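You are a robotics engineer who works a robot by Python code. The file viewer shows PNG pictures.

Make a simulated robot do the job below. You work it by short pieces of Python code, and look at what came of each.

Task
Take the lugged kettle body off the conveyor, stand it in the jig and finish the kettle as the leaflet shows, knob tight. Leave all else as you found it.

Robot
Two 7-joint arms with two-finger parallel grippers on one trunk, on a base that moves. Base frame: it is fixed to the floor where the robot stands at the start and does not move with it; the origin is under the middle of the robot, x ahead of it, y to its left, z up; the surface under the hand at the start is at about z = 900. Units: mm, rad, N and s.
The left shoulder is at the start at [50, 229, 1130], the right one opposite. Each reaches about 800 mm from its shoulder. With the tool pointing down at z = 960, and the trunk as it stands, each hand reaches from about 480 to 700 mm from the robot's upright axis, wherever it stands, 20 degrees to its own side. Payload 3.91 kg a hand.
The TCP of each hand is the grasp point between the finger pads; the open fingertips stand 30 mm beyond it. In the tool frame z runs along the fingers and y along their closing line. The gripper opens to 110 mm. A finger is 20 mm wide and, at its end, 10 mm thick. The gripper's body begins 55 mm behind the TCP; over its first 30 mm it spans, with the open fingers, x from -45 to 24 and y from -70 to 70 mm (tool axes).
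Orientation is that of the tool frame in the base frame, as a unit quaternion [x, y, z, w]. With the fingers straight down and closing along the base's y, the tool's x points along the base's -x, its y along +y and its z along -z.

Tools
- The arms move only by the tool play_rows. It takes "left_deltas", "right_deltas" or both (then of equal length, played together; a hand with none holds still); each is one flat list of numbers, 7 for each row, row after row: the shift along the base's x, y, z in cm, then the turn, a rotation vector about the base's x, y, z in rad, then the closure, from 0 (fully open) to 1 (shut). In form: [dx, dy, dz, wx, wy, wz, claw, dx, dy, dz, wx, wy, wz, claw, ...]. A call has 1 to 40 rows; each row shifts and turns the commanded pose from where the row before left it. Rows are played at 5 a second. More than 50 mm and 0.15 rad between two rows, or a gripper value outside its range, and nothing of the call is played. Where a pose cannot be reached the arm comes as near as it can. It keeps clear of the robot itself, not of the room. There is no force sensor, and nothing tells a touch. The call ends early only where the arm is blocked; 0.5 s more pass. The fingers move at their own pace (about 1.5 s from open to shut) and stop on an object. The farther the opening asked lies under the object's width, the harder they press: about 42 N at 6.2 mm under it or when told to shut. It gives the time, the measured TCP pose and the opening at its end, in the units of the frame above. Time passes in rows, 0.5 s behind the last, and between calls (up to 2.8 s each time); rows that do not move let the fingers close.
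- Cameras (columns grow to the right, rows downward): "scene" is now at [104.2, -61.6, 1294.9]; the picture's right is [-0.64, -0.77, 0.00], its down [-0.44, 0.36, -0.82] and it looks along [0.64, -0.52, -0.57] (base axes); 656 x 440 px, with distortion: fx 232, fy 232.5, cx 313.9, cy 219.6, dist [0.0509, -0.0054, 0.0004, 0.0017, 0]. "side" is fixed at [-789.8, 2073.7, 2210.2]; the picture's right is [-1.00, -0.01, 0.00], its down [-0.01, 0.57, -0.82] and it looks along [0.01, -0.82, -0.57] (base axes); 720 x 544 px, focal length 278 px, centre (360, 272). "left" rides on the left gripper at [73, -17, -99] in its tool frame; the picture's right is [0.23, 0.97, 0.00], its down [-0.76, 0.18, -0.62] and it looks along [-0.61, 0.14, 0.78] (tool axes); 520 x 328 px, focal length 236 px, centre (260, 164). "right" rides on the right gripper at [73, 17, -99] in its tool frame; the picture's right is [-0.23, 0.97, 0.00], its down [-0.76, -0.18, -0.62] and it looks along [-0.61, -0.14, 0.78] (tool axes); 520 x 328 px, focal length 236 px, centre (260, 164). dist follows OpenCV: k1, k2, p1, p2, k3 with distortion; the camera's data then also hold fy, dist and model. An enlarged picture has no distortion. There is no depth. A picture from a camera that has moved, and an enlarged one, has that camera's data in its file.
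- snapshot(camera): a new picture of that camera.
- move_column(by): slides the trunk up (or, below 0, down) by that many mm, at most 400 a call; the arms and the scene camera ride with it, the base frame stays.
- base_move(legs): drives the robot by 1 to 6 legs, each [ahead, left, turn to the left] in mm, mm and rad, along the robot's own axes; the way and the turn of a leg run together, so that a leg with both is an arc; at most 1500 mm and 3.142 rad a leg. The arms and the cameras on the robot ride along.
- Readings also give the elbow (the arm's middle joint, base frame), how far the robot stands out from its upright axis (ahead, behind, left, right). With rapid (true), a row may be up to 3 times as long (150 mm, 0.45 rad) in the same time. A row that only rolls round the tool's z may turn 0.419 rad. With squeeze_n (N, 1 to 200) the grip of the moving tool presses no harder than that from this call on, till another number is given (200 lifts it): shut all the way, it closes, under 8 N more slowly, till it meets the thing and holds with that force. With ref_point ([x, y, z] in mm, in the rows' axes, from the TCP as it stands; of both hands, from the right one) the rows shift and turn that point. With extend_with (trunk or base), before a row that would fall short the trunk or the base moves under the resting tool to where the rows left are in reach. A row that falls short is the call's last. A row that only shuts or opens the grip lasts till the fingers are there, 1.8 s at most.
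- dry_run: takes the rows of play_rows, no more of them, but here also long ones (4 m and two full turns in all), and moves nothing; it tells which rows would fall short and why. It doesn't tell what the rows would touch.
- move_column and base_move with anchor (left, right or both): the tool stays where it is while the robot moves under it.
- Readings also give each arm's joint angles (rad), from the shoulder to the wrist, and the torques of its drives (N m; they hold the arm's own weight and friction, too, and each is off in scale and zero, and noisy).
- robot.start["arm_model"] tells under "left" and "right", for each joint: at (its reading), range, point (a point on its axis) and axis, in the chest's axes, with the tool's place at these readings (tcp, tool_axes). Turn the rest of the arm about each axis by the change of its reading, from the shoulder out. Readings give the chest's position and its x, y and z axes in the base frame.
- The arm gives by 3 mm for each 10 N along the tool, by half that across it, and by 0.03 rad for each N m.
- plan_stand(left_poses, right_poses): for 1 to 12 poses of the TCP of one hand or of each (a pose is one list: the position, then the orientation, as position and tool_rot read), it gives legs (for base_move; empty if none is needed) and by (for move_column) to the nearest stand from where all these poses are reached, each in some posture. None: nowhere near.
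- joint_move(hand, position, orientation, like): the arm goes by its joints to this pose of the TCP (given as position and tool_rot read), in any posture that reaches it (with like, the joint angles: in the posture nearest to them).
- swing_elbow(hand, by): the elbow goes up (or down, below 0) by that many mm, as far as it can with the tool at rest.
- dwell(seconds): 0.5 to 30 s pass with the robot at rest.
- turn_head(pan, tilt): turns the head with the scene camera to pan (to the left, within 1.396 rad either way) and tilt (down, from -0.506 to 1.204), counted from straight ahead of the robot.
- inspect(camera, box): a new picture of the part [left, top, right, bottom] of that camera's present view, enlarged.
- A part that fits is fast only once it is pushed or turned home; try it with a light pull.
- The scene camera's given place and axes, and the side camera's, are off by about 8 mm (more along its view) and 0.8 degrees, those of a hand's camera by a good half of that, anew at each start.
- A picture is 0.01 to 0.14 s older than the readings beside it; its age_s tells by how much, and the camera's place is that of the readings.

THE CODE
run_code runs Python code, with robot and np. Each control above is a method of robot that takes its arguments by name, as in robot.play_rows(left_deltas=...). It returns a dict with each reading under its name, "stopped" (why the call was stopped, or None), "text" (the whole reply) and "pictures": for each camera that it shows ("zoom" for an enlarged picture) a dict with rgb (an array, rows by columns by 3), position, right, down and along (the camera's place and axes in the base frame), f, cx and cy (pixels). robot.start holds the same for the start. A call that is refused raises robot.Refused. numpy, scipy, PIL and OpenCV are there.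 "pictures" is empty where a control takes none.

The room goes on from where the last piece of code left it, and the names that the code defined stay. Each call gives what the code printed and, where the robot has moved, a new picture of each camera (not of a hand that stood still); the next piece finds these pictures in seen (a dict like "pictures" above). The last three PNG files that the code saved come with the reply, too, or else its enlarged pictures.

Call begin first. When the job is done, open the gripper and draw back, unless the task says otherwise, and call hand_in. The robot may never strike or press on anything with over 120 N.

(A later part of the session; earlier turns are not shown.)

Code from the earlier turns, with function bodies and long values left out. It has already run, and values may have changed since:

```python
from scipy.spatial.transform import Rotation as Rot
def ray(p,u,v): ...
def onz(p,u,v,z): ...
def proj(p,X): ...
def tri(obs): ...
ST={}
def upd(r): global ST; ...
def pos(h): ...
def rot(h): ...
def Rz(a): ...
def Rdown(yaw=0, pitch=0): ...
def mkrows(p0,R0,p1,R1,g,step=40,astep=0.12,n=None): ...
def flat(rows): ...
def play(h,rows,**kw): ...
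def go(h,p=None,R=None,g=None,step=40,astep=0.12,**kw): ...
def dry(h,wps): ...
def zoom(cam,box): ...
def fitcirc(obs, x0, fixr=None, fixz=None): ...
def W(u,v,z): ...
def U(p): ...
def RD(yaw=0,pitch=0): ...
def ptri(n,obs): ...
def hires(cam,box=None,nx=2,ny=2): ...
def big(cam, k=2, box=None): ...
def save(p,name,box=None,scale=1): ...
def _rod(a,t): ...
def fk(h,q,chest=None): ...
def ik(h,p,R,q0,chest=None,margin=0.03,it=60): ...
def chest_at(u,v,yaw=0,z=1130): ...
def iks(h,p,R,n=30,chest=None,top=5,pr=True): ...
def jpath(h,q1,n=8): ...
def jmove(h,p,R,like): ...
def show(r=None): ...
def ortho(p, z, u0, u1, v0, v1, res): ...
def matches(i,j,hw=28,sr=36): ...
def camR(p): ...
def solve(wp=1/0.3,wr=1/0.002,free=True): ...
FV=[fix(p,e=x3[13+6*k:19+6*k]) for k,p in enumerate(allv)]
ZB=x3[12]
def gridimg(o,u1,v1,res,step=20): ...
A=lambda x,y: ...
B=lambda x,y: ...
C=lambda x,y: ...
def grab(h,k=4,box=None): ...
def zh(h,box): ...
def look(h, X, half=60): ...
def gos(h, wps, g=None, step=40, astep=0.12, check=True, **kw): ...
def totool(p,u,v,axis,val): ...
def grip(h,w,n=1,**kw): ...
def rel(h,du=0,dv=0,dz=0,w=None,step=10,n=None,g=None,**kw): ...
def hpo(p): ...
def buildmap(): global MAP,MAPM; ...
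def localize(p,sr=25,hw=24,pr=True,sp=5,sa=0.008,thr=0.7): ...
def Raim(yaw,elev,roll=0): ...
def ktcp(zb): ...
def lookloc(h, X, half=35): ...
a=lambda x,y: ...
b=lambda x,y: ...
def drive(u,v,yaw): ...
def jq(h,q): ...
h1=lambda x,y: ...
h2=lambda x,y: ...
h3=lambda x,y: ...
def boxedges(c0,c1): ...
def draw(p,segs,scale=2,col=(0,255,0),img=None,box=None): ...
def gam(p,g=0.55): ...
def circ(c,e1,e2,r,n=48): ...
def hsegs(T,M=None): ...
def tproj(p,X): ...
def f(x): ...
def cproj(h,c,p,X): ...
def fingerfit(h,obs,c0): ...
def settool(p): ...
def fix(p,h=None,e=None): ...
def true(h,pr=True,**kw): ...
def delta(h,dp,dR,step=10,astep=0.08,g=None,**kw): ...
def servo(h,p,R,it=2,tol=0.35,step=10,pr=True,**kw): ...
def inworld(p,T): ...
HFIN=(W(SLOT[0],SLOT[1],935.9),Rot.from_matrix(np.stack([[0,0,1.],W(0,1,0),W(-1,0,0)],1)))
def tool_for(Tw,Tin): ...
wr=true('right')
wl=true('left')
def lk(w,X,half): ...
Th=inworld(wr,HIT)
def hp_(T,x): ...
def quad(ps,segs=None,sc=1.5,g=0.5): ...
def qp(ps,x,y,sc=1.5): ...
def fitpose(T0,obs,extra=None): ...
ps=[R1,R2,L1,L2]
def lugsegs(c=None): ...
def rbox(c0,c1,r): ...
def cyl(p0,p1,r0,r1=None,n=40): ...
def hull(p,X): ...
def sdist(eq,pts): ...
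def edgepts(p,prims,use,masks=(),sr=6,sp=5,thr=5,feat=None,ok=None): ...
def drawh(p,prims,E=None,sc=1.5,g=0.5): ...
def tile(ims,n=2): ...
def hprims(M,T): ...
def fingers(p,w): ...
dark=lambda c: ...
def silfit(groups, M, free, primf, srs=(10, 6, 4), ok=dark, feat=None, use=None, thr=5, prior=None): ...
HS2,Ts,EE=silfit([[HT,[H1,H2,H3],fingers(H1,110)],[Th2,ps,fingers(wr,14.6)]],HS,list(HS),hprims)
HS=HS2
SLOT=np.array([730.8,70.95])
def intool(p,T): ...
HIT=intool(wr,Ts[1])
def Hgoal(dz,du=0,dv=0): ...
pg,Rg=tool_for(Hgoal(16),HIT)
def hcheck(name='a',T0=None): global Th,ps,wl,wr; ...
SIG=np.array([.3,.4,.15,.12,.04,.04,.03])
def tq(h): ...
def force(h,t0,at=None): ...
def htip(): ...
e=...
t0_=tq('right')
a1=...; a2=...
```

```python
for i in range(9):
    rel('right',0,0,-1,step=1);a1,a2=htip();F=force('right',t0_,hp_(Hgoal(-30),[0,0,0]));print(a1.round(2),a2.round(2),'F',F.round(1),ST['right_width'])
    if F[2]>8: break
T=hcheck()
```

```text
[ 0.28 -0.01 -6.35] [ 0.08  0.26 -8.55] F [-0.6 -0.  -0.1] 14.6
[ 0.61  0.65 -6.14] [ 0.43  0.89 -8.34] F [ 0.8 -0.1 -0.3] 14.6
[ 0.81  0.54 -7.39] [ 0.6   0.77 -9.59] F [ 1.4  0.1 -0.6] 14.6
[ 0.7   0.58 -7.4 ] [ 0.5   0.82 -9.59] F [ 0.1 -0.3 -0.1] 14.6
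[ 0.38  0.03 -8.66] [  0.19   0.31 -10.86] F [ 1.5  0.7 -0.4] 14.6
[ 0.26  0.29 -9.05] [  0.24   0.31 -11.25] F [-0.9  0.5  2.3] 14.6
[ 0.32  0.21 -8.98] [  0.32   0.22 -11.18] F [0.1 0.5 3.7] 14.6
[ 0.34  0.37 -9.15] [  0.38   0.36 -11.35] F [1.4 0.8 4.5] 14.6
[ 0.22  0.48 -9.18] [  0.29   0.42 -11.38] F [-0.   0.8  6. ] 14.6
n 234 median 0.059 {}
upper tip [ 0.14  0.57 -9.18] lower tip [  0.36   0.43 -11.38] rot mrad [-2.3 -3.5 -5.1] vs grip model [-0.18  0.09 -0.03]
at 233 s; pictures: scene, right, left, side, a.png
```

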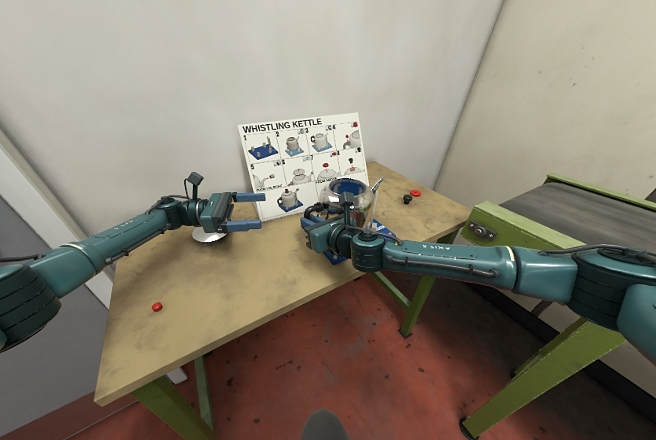

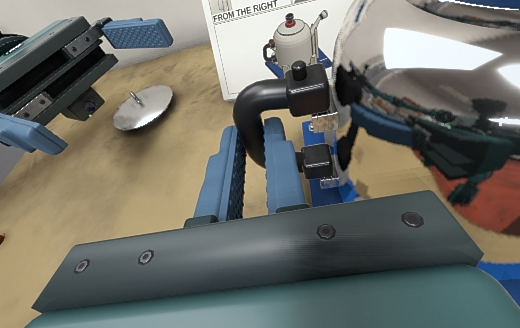

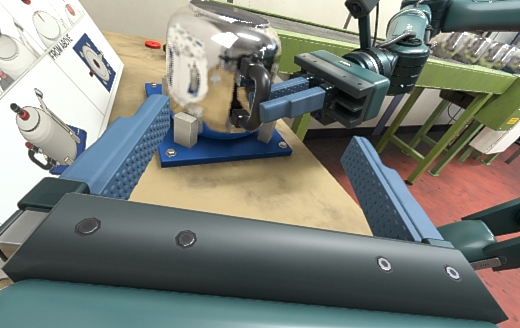

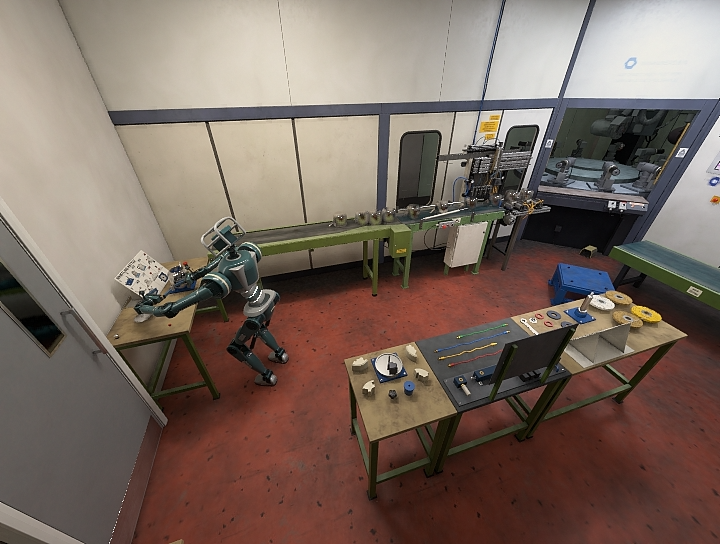

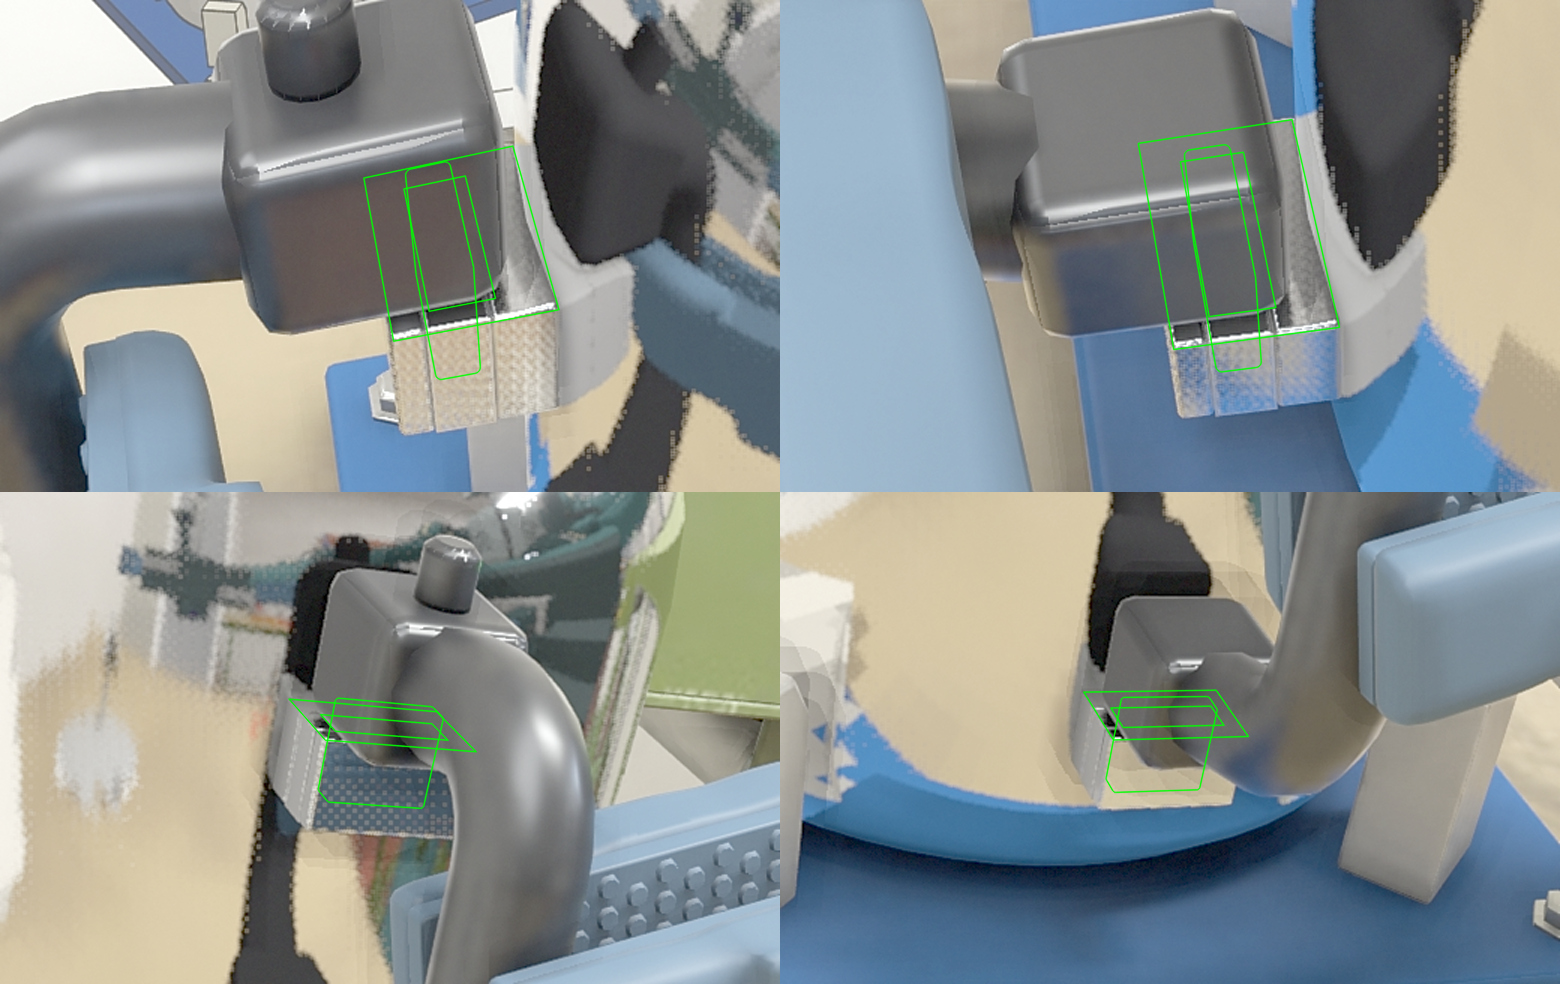

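```python
for i in range(7):
    rel('right',0,0,-1.2,step=1.2);a1,a2=htip();F=force('right',t0_,hp_(Hgoal(-30),[0,0,0]));print(a1.round(2),a2.round(2),'F',F.round(1),ST['right_width'])
    if F[2]>15: break
T=hcheck()
```

```text
[ 0.26  0.78 -9.33] [  0.4    0.52 -11.53] F [0.6 0.9 7.1] 14.6
[ 0.02  1.09 -9.38] [  0.27   0.7  -11.58] F [0.  1.5 8.7] 14.6
[ 0.03  1.44 -9.62] [  0.4    0.94 -11.81] F [-1.8  2.  10.2] 14.6
[ 0.07  1.99 -9.88] [  0.58   1.27 -12.08] F [-0.5  2.5 11.1] 14.6
[ -0.02   2.17 -10.07] [  0.65   1.38 -12.26] F [-1.   2.8 13.1] 14.6
[ -0.14   2.76 -10.39] [  0.73   1.73 -12.57] F [ 0.6  3.3 13.7] 14.6
[ -0.11   2.92 -10.54] [  0.79   1.85 -12.73] F [-1.3  3.8 14.8] 14.6
n 220 median 0.055 {}
upper tip [-0.23  3.11 -9.99] lower tip [  0.14   1.2  -12.16] rot mrad [-29.8  -6.1  -9.9] vs grip model [-0.13  0.34  0.6 ]
at 235 s; pictures: scene, right, left, side, a.png
```

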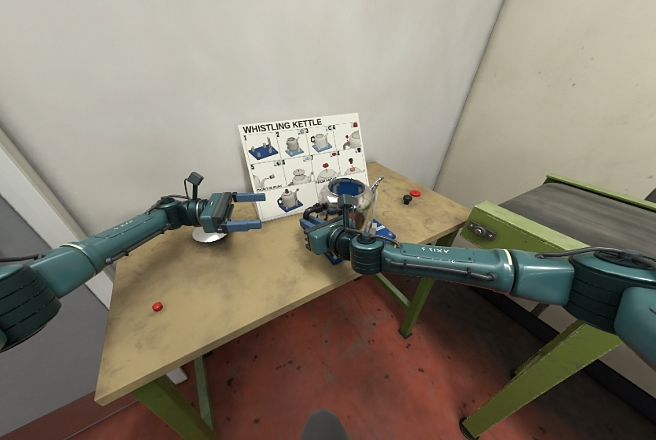

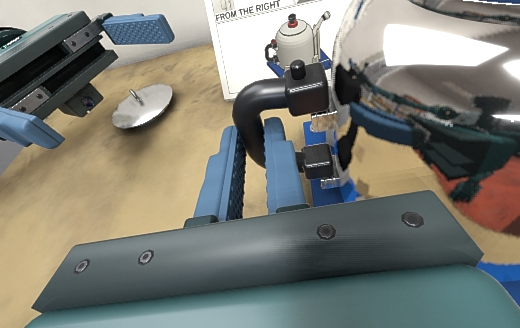

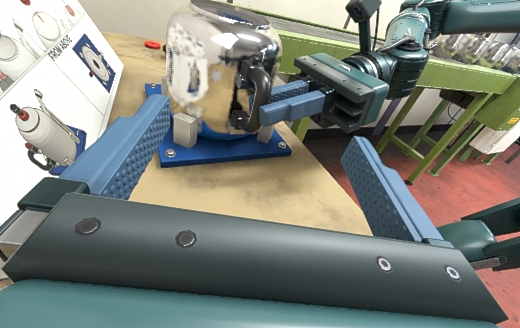

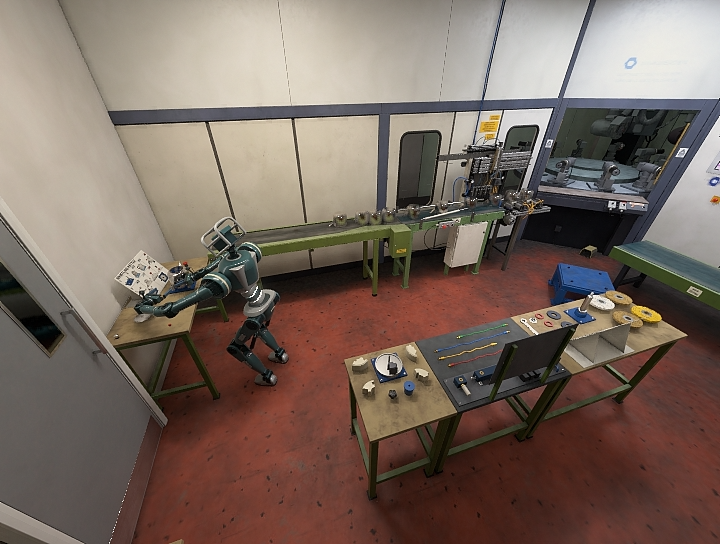

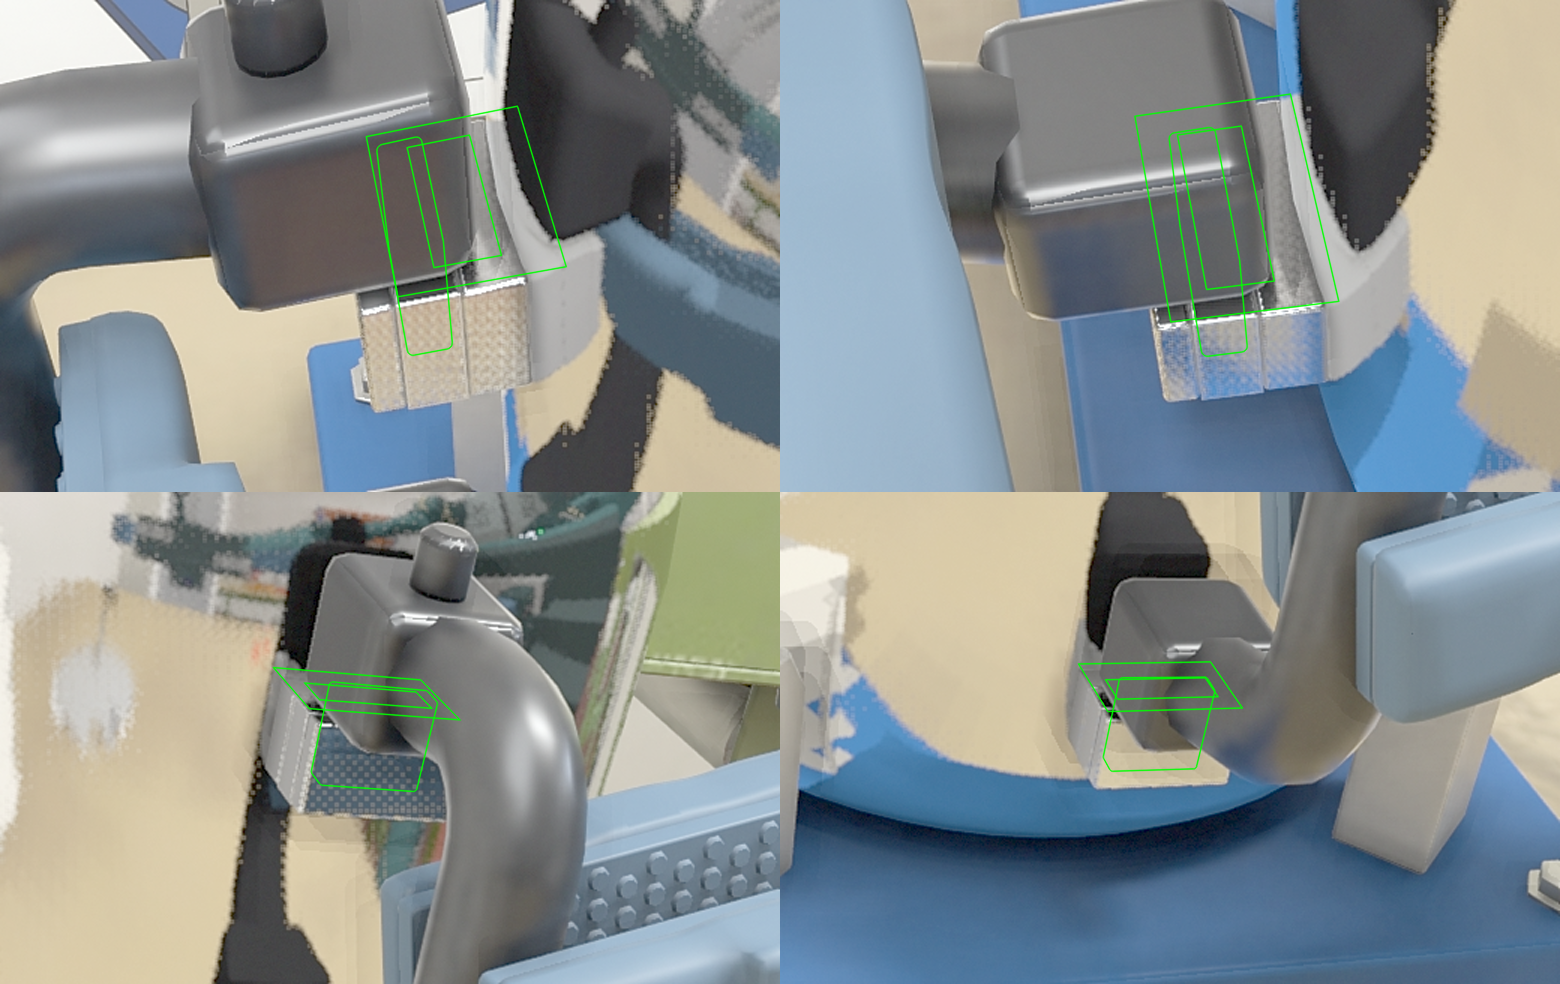

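```python
for d in (3,3,3,2,1.5,1.5,1.5,1.5):
    rel('right',0,0,d,step=1.5);a1,a2=htip();F=force('right',t0_,hp_(Hgoal(-30),[0,0,0]));print(d,a1.round(2),a2.round(2),'F',F.round(1),ST['right_width'])
    if F[2]<-4: break
T=hcheck()
```

```text
3 [  0.09   2.64 -10.45] [  0.94   1.76 -12.64] F [ 3.6  2.6 11.9] 14.6
3 [  0.34   1.74 -10.18] [  0.99   1.41 -12.38] F [2.  1.6 8. ] 14.6
3 [ 0.56  1.01 -9.88] [  1.04   1.08 -12.07] F [2.4 1.6 4.9] 14.6
2 [ 0.43  0.28 -9.33] [  0.86   0.57 -11.52] F [3.  0.6 1.5] 14.6
1.5 [ 0.48  0.14 -9.25] [  0.85   0.47 -11.44] F [5.3 0.4 0.1] 14.6
1.5 [ 0.47 -0.24 -8.38] [  0.29   0.17 -10.57] F [ 3.3  0.2 -1.2] 14.6
1.5 [ 0.57 -0.59 -7.36] [ 0.14  0.12 -9.56] F [ 2.4  0.6 -2.4] 14.6
1.5 [ 1.08 -1.05 -6.48] [ 0.44 -0.15 -8.67] F [ 2.5  0.4 -3.4] 14.6
n 232 median 0.051 {}
upper tip [ 0.96 -0.96 -6.63] lower tip [ 0.03  0.01 -8.81] rot mrad [15.  14.6 -9.1] vs grip model [ 0.1   0.05 -0.18]
at 239 s; pictures: scene, right, left, side, a.png
```

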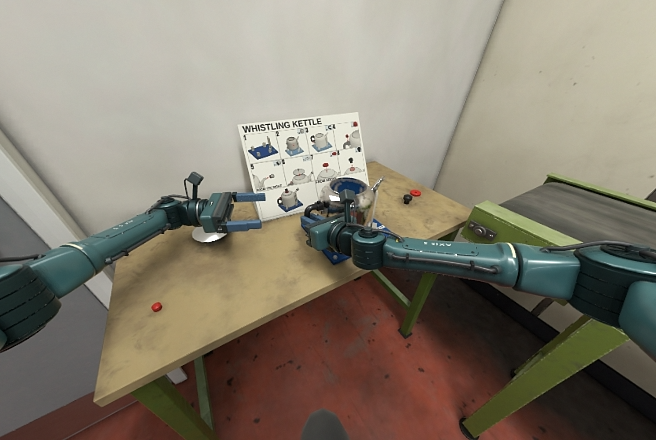

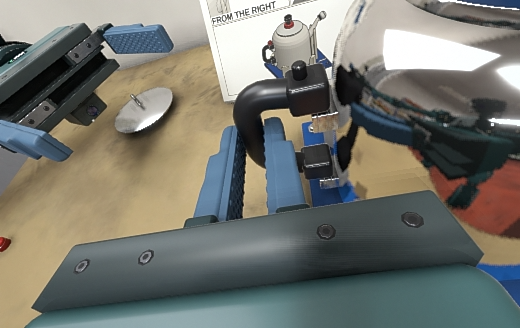

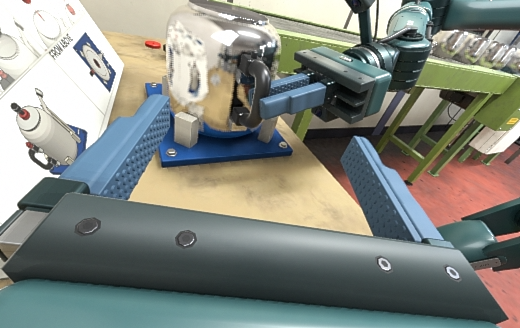

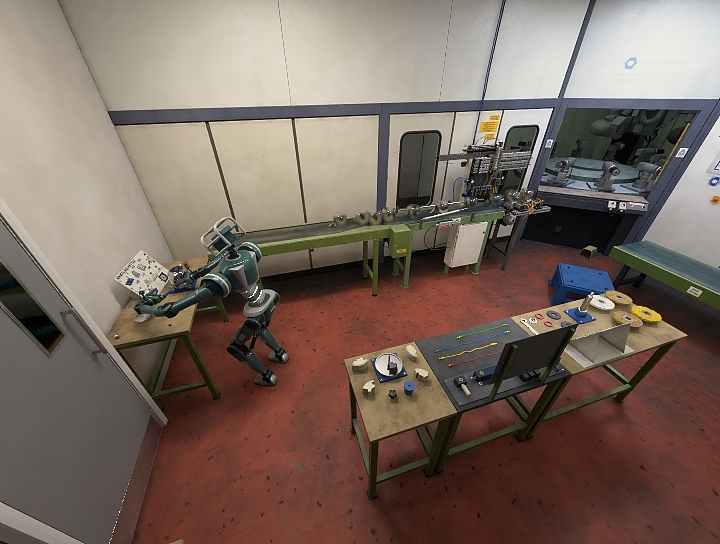

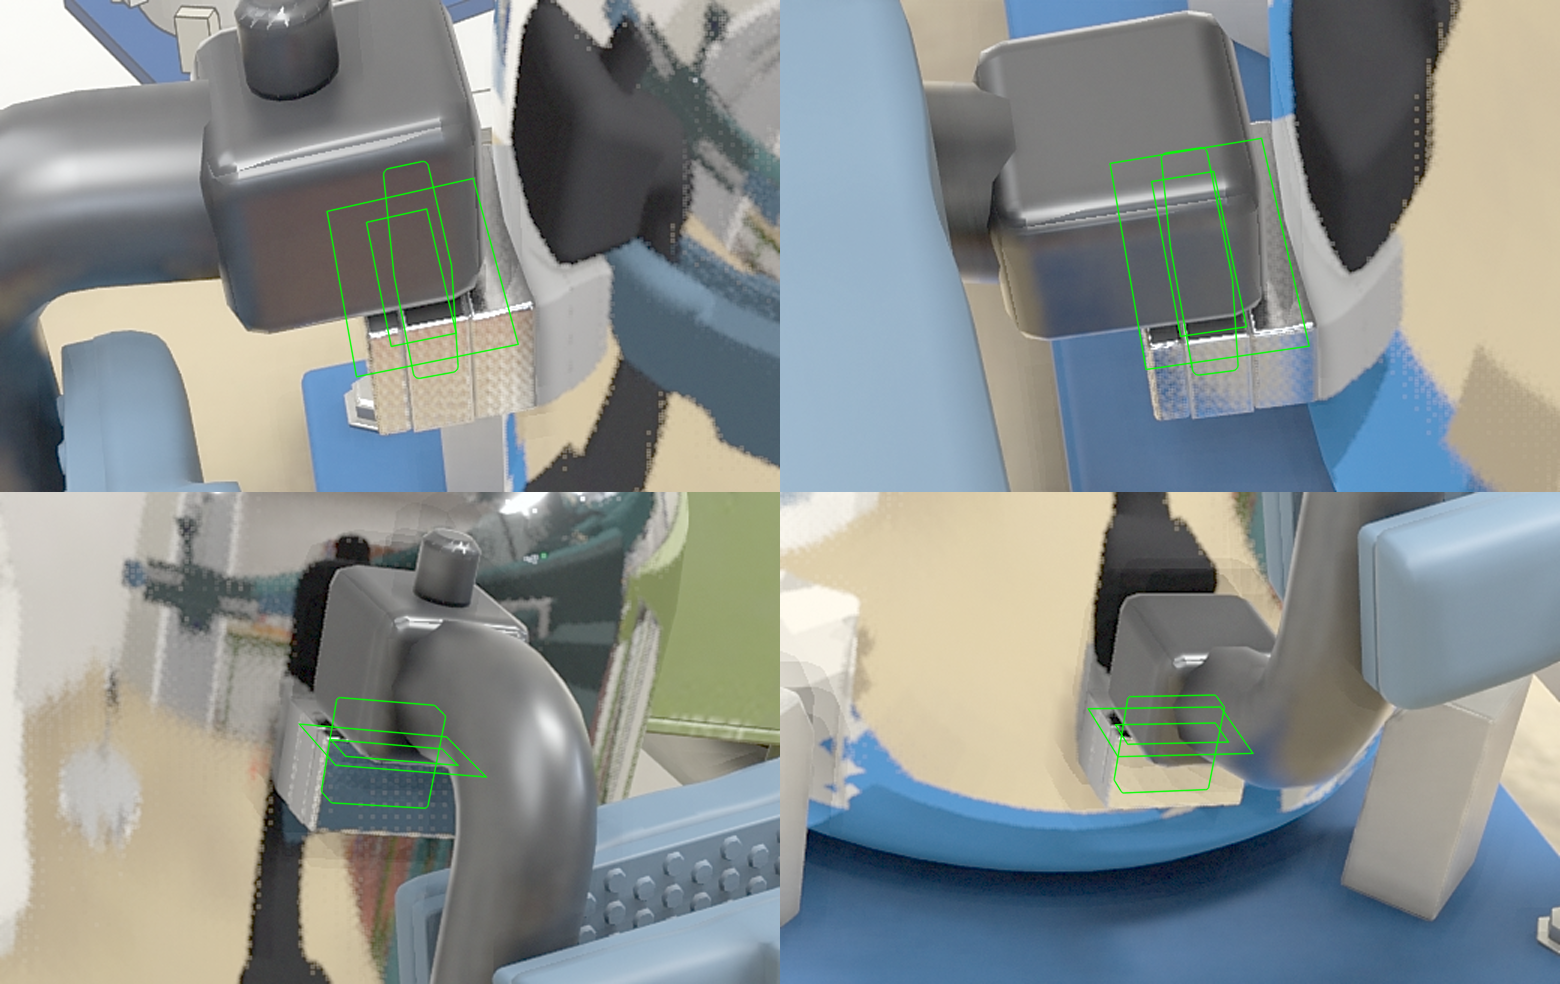

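```python
rel('right',0,0,-4,step=1.5);a1,a2=htip();print(a1.round(2),a2.round(2),force('right',t0_).round(1))
grip('right',27);print(ST['right_width'])
zt=U(rot('right').as_matrix()[:,2])
rel('right',*(-zt*25),step=5);rel('right',-50,0,30,step=15)
upd(robot.dwell(seconds=0.5));show()
wr=true('right');wl=true('left');Th=Hgoal(0.8)
ps=[lk(wr,hp_(Th,[-25,15,0]),60),lk(wl,hp_(Th,[5,3,0]),24),lk(wl,hp_(Th,[-60,3,0]),24)]
_,T2,E=silfit([[Th,ps,fingers(wr,27)]],HS,[],hprims,srs=(8,4));HNOW=T2[0]
print(U(HNOW[0]),(U((HNOW[1]*HFIN[1].inv()).as_rotvec())*1000).round(1),'pin top',U(hp_(HNOW,[24.25,8.04,0])))
save(tile([drawh(p,hprims(HS,HNOW)[0],e) for p,e in zip(ps,E[0])]),'a')
```

```text
[ 0.44 -0.34 -8.16] [  0.32  -0.19 -10.36] [3.7 3.4 0.8]
26.6
t 245.4 stopped None base room [189.351 394.654] -0.511 chest z 1129.4
left [793.9 234.1 953. ] w 109.9 x [0.001 0.001 1.   ] z [-0.419 -0.908  0.001] 
    q [1.143, 0.562, -1.271, 0.764, -0.237, 1.318, -1.791] tq [16.01, 2.76, 5.19, 3.55, 1.02, 0.21, 0.06] elb [ 636.  579. 1021.]
right [633.2 107.2 961.3] w 26.6 x [ 0.26  -0.034  0.965] z [ 0.963  0.08  -0.257] 
    q [1.283, 0.728, -1.646, 2.018, -0.084, -0.721, -1.592] tq [10.69, -0.07, 7.25, 1.25, -0.63, 0.06, 0.02] elb [ 231. -110. 1059.]
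loc n 337 shift [-0.45 -1.64 -0.26] rot mrad [-1.6  0.9  0.2] res 0.074
loc n 132 shift [-0.12 -1.33 -0.01] rot mrad [ 0.6 -0.3 -1.2] res 0.057
n 179 median 0.093 {}
[731.048  70.842 936.707] [ 0.7  1.6 11.2] pin top [730.996  78.865 960.963]
at 245 s; pictures: scene, right, left, side, a.png
```

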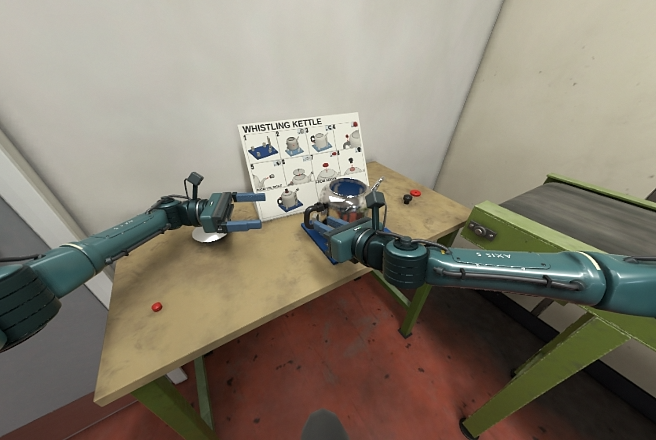

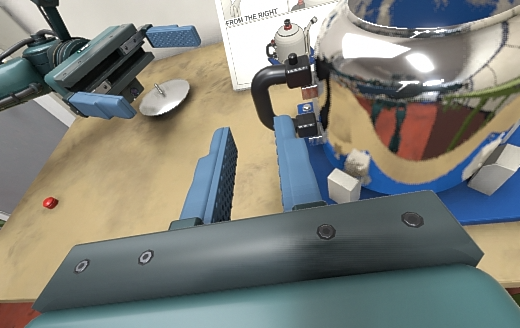

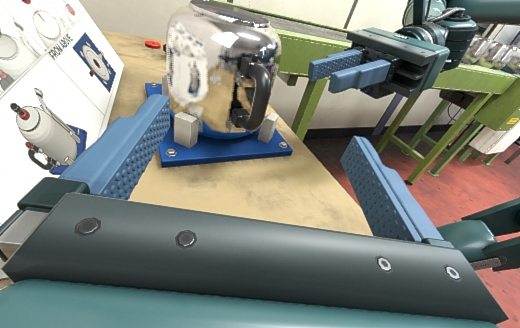

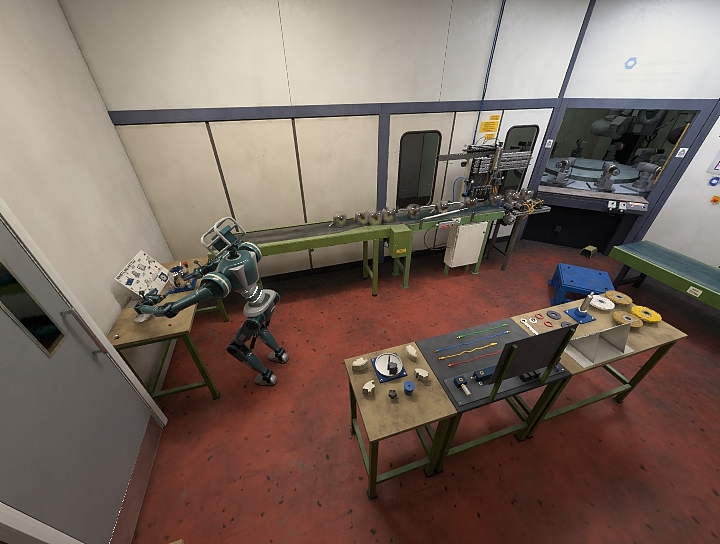

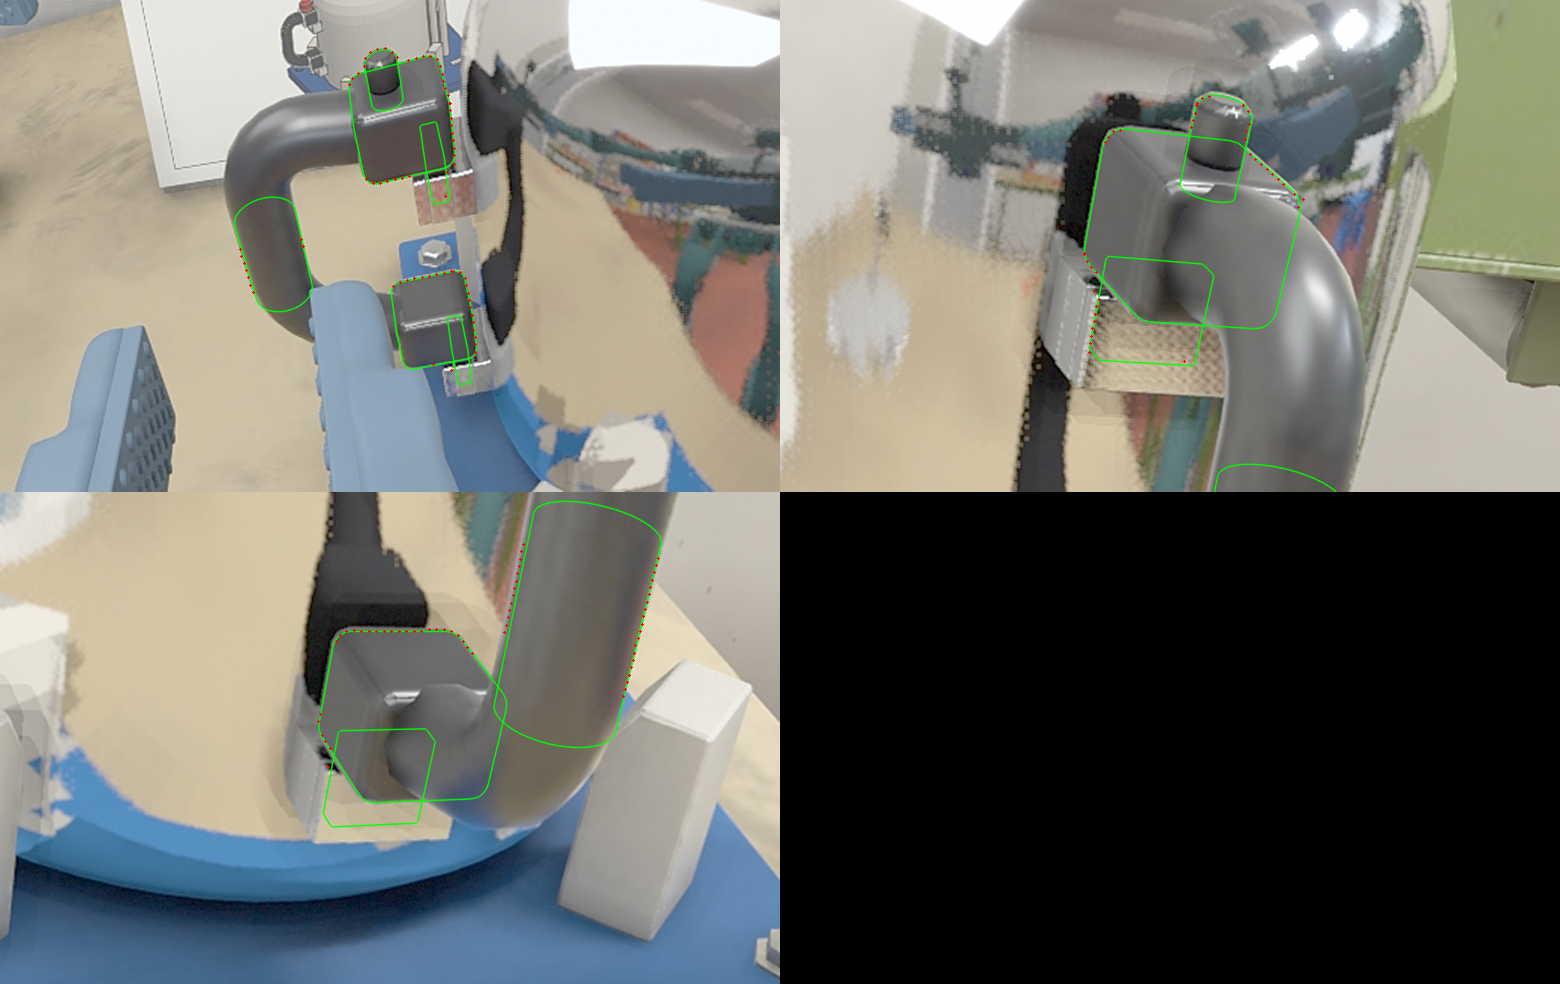

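```python
PIN=hp_(HNOW,[24.25,8.04,0])
iks('left',PIN+[0,0,30],RD(-np.pi/2),top=4);iks('left',W(719,479,852),RD(-0.5),top=4)
gos('left',[(W(790,300,1000),Raim(-1.6,0.5)),(W(740,420,1000),Raim(-0.9,1.2)),(W(700,470,950),RD(2.3,0))],step=30)
upd(robot.dwell(seconds=0.6));show()
C1=lookloc('left',W(719,479,828),22);save(C1,'a',scale=2)
```

```text
left 0 solutions
left 11 solutions
  margin 0.58 [ 1.411  1.173 -1.658  1.868 -1.701  1.366 -2.42 ] elbow [ 600.  748. 1106.]
  margin 0.42 [ 1.8    1.117 -2.144  1.868 -1.581  1.192 -2.407] elbow [ 608.  735. 1153.]
  margin 0.41 [ 0.859  1.111 -0.971  1.868  1.273 -1.602  0.67 ] elbow [ 584.  748. 1038.]
  margin 0.34 [ 0.745  1.069 -0.818  1.868  1.222 -1.668  0.648] elbow [ 579.  744. 1020.]
t 250.4 stopped None base room [189.351 394.654] -0.511 chest z 1128.3
left [700.3 471.5 950.9] w 109.9 x [ 0.666 -0.746  0.   ] z [ 0.005  0.004 -1.   ] 
    q [2.089, 1.143, -2.154, 1.981, -1.424, 1.396, 0.435] tq [10.56, -3.55, 6.35, 0.95, 0.08, -0.05, 0.07] elb [ 592.  748. 1190.]
right [633.2 107.3 961.3] w 26.6 x [ 0.26  -0.035  0.965] z [ 0.963  0.081 -0.256] 
    q [1.286, 0.728, -1.646, 2.019, -0.08, -0.721, -1.592] tq [11.3, 0.28, 7.23, 1.37, -0.59, 0.05, 0.0] elb [ 234. -109. 1058.]
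loc n 91 shift [-1.05 -0.73  0.29] rot mrad [ 0.1  0.5 -1.8] res 0.097
at 250 s; pictures: scene, left, side, a.png
```

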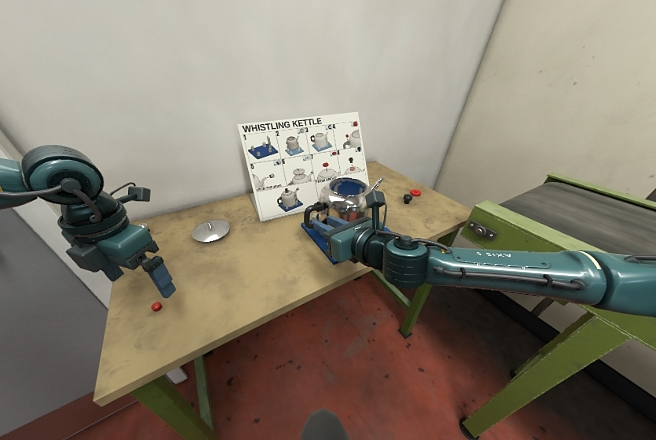

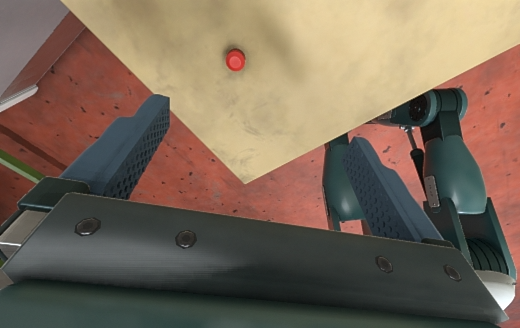

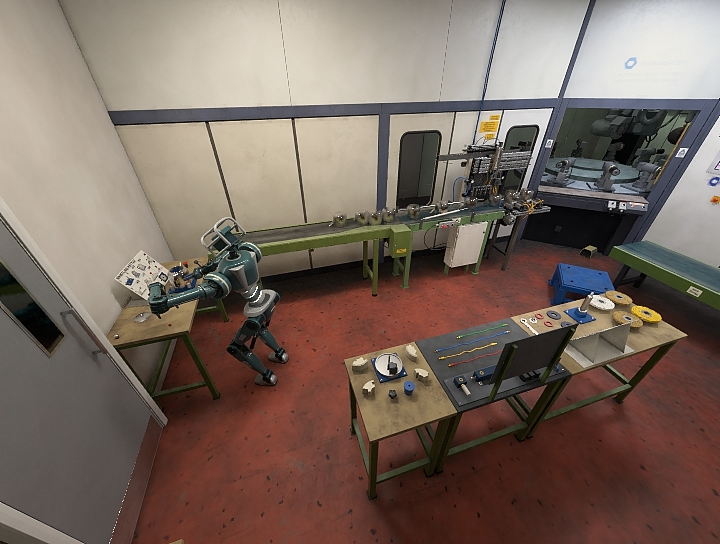

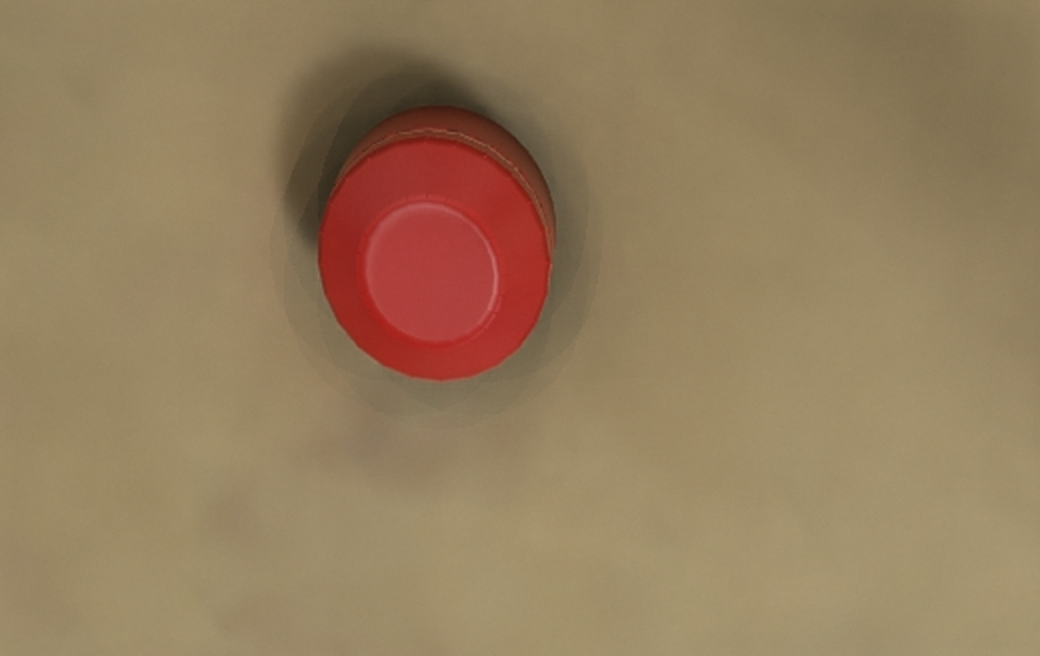

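```python
gos('left',[(W(720,478,885),RD(3.3,0))],g=1-45/110);upd(robot.dwell(seconds=0.6));show()
C2=lookloc('left',W(719,479,828),20)
X=ptri('cap top',[(C1,432/2,272/2),(FV[6],66,403)])
def cprims(M,T):
    P=[np.vstack([cyl([0,0,0.4],[0,0,M['h1']],M['r']),cyl([0,0,0],[0,0,M['h']],M['r']-.4,M['r2'])])]
    return [T[1].apply(X)+T[0] for X in P],[]
redf=lambda im:255-255*np.clip((im[...,0].astype(float)-im[...,1])/(im[...,0]+im[...,1].astype(float)+10),0,1)
CM=dict(r=9.,h1=11.,h=14.,r2=5.5)
c=onz(C1,216,136,834.3);CT0=(np.array([c[0],c[1],ZB]),Rot.identity())
CM,Ts,EE=silfit([[CT0,[C1,C2,FV[6],FV[2]],[]]],CM,['r','h1'],cprims,srs=(16,8,4),ok=None,feat=redf,prior=np.r_[.1,.1,.1,.1,30,30,30,30])
CAP=Ts[0];print(U(CAP[0]),CAP[1].as_rotvec())
save(tile([drawh(p,cprims(CM,CAP)[0],E,2,0.8) for p,E in zip([C1,C2],EE[0])],1),'a')
```

```text
t 253.1 stopped None base room [189.351 394.654] -0.511 chest z 1134.0
left [720.6 477.3 885.8] w 45.2 x [ 0.988  0.157 -0.   ] z [-0.    -0.002 -1.   ] 
    q [1.855, 1.134, -2.11, 1.885, -1.541, 1.265, 1.379] tq [10.6, -1.47, 6.22, 1.33, 0.1, -0.01, 0.08] elb [ 605.  743. 1163.]
right [633.2 107.3 961.3] w 26.6 x [ 0.26  -0.035  0.965] z [ 0.963  0.081 -0.256] 
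    q [1.272, 0.726, -1.646, 2.012, -0.098, -0.717, -1.587] tq [11.01, 0.51, 7.19, 1.46, -0.61, 0.04, 0.0] elb [ 236. -108. 1058.]
loc n 125 shift [ 0.52 -1.21 -1.15] rot mrad [-1.7  1.7 -1.4] res 0.076
cap top room [725.383 482.152 825.81 ] [0.4, 0.4]
n 252 median 0.04 {'r': 8.44, 'h1': 9.78}
[726.127 480.61  819.89 ] [ 0.001 -0.    -0.   ]
at 253 s; pictures: scene, left, side, a.png
```

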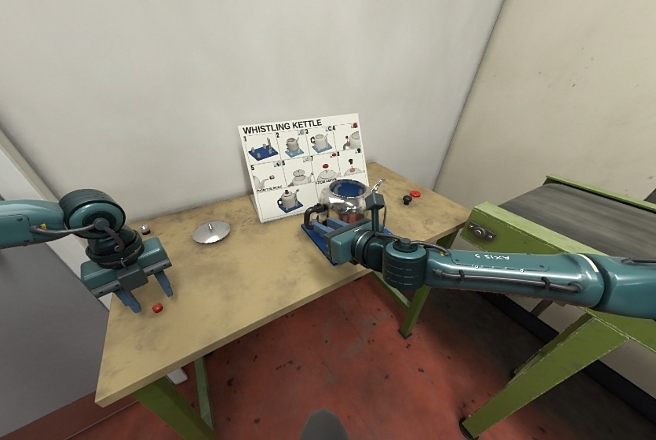

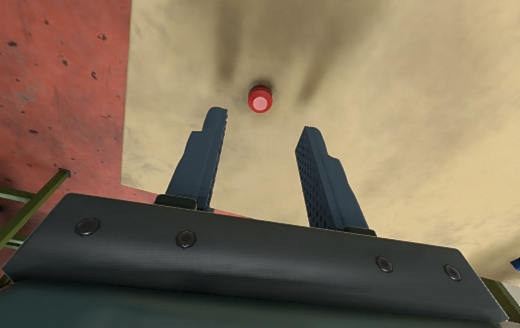

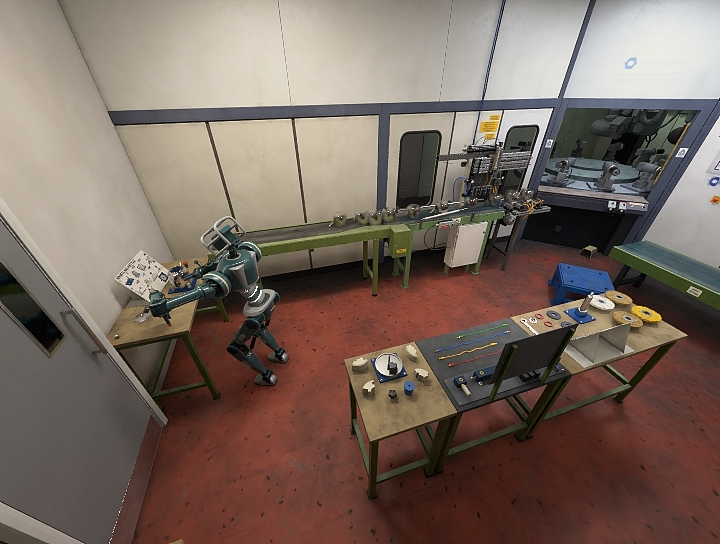

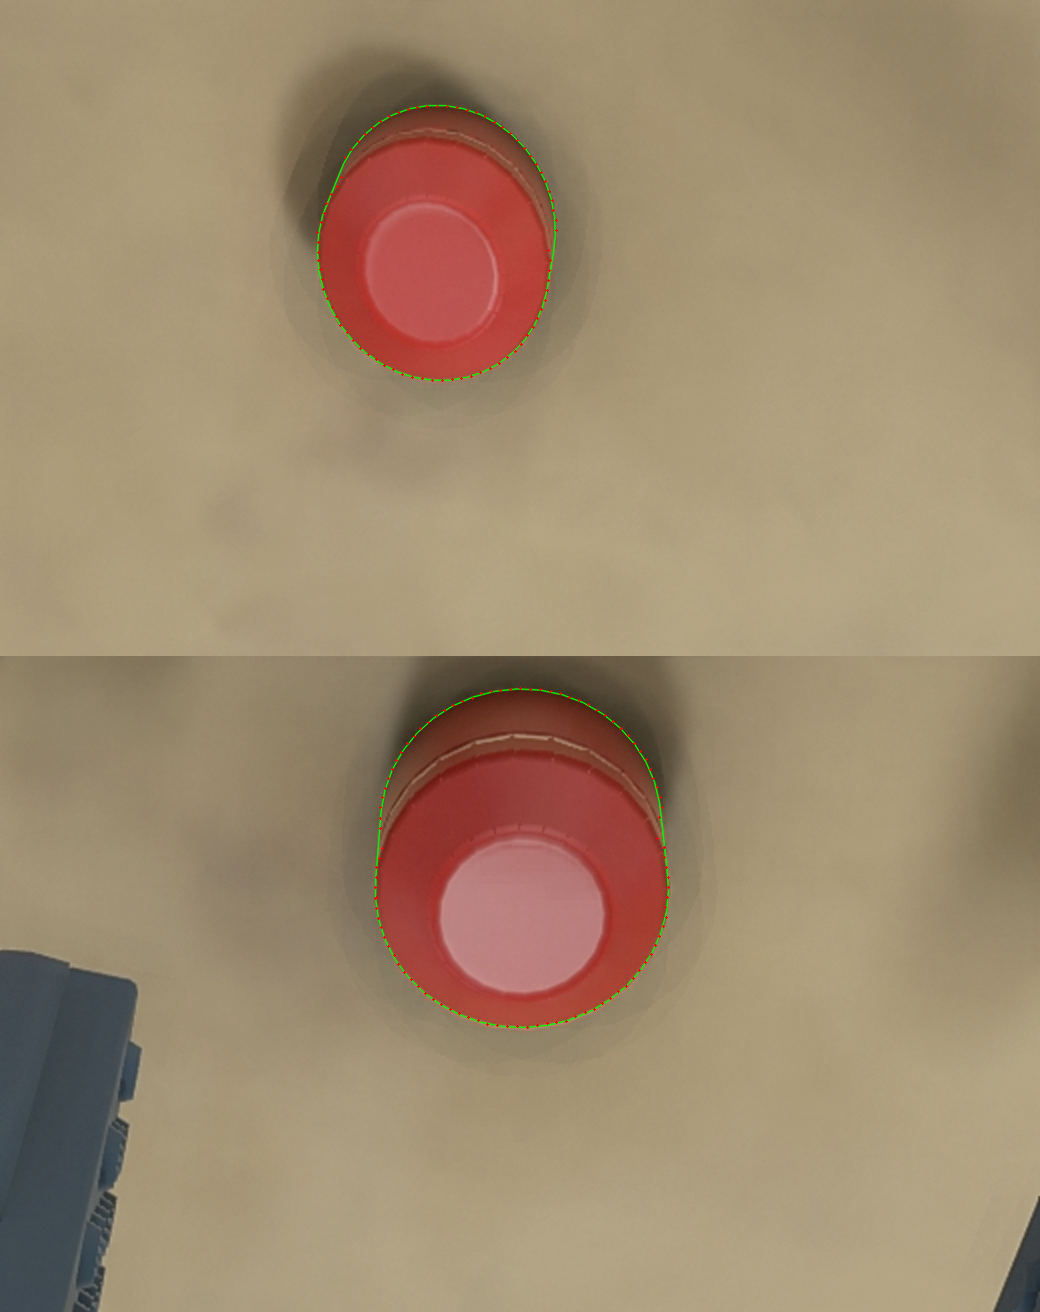

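```python
Rg=RD(3.3,0);pg=np.array([CAP[0][0],CAP[0][1],ZB+32])
grip('left',30)
servo('left',pg+[0,0,16],Rg,it=1,step=6)
servo('left',pg,Rg,it=2,step=4,tol=0.5)
grip('left',0,squeeze_n=10);print(ST['left_width'])
grip('left',0,squeeze_n=200);print(ST['left_width'])
wg=true('left');CIT=intool(wg,(np.array([CAP[0][0],CAP[0][1],ZB]),Rot.identity()));print(CIT[0])
rel('left',dz=50,step=10);upd(robot.dwell(seconds=0.5))
z=look('left',pos('left')+[0,0,-26],18);save(drawh(z,cprims(CM,inworld(z,CIT))[0],None,2,0.8),'a');show()
for ch in [(230,300,-0.45,1130),(200,280,-0.5,1130),(180,250,-0.5,1100)]:
    print(ch);iks('left',PIN+[0,0,35],RD(-np.pi/2),chest=chest_at(*ch),top=3);iks('right',W(615,90,955),Raim(0,0.1),chest=chest_at(*ch),top=2)
```

```text
err [  5.8    4.26 -18.19] mrad [ 4.6 -2.4  2.4] loc
 err [ 0.85 -0.2   0.31] mrad [ 4.3 -1.3  2.9] loc
 err [  0.79  -0.17 -15.62] mrad [ 4.6 -2.3  2.9] loc
 err [-0.02  0.17 -0.09] mrad [-3.8  2.1 -5. ] loc
 err [ 0.08  0.18 -0.06] mrad [-3.2  3.6 -5.3] loc
16.2
15.9
loc n 58 shift [-1.28  0.23  0.38] rot mrad [-0.7  1.  -0.8] res 0.067
[ 0.061 -0.223 32.179]
t 261.5 stopped None base room [189.351 394.654] -0.511 chest z 1134.0
left [725.6 483.1 900.3] w 15.8 x [0.988 0.157 0.   ] z [ 0.  0. -1.] 
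    q [1.862, 1.152, -2.068, 1.871, -1.525, 1.316, 1.353] tq [10.4, -2.39, 6.54, 1.31, 0.07, -0.03, 0.07] elb [ 602.  746. 1161.]
right [633.2 107.2 961.3] w 26.6 x [ 0.26  -0.035  0.965] z [ 0.963  0.081 -0.256] 
    q [1.272, 0.726, -1.646, 2.012, -0.098, -0.717, -1.587] tq [11.21, 0.29, 7.19, 1.4, -0.58, 0.06, 0.0] elb [ 236. -108. 1058.]
(230, 300, -0.45, 1130)
left 4 solutions
  margin 0.43 [ 1.741  0.133 -1.676  1.087  1.758 -1.577 -0.175] elbow [ 659.  371. 1180.]
  margin 0.39 [ 2.002  0.036 -2.174  1.087  2.244 -1.317 -0.295] elbow [ 631.  355. 1249.]
  margin 0.22 [ 2.066 -0.015 -2.314  1.088 -0.743  1.254  2.786] elbow [ 617.  346. 1265.]
right 6 solutions
  margin 0.25 [ 0.653  0.628 -1.27   2.263 -0.498 -1.029 -1.877] elbow [ 251. -149.  926.]
  margin 0.25 [ 0.217  0.405 -0.824  2.263 -0.387 -0.831 -2.387] elbow [196. -59. 849.]
(200, 280, -0.5, 1130)
left 6 solutions
  margin 0.58 [ 1.895  0.226 -1.972  1.127  1.999 -1.429 -0.265] elbow [ 635.  362. 1220.]
  margin 0.38 [ 1.697  0.268 -1.602  1.127  1.68  -1.625 -0.211] elbow [ 649.  368. 1168.]
  margin 0.36 [ 1.677  0.269 -1.566  1.127  1.649 -1.644 -0.209] elbow [ 649.  367. 1162.]
right 7 solutions
  margin 0.39 [ 0.382  0.313 -0.96   2.122 -0.407 -0.859 -2.314] elbow [203. -74. 856.]
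  margin 0.39 [ 0.89   0.492 -1.467  2.122 -0.458 -1.081 -1.747] elbow [ 266. -164.  954.]
(180, 250, -0.5, 1100)
left 4 solutions
  margin 0.54 [ 1.965  0.295 -2.001  1.139  2.042 -1.467 -0.334] elbow [ 616.  356. 1208.]
  margin 0.44 [ 2.026  0.263 -2.126  1.139  2.154 -1.406 -0.369] elbow [ 608.  350. 1224.]
  margin 0.27 [ 2.103  0.208 -2.292  1.14   2.312 -1.331 -0.429] elbow [ 595.  341. 1244.]
right 7 solutions
  margin 0.43 [ 0.759  0.32  -1.259  2.083 -0.386 -1.09  -2.015] elbow [ 261. -146.  886.]
  margin 0.43 [ 0.802  0.332 -1.299  2.083 -0.383 -1.106 -1.969] elbow [ 266. -152.  896.]
at 261 s; pictures: scene, left, side, a.png
```

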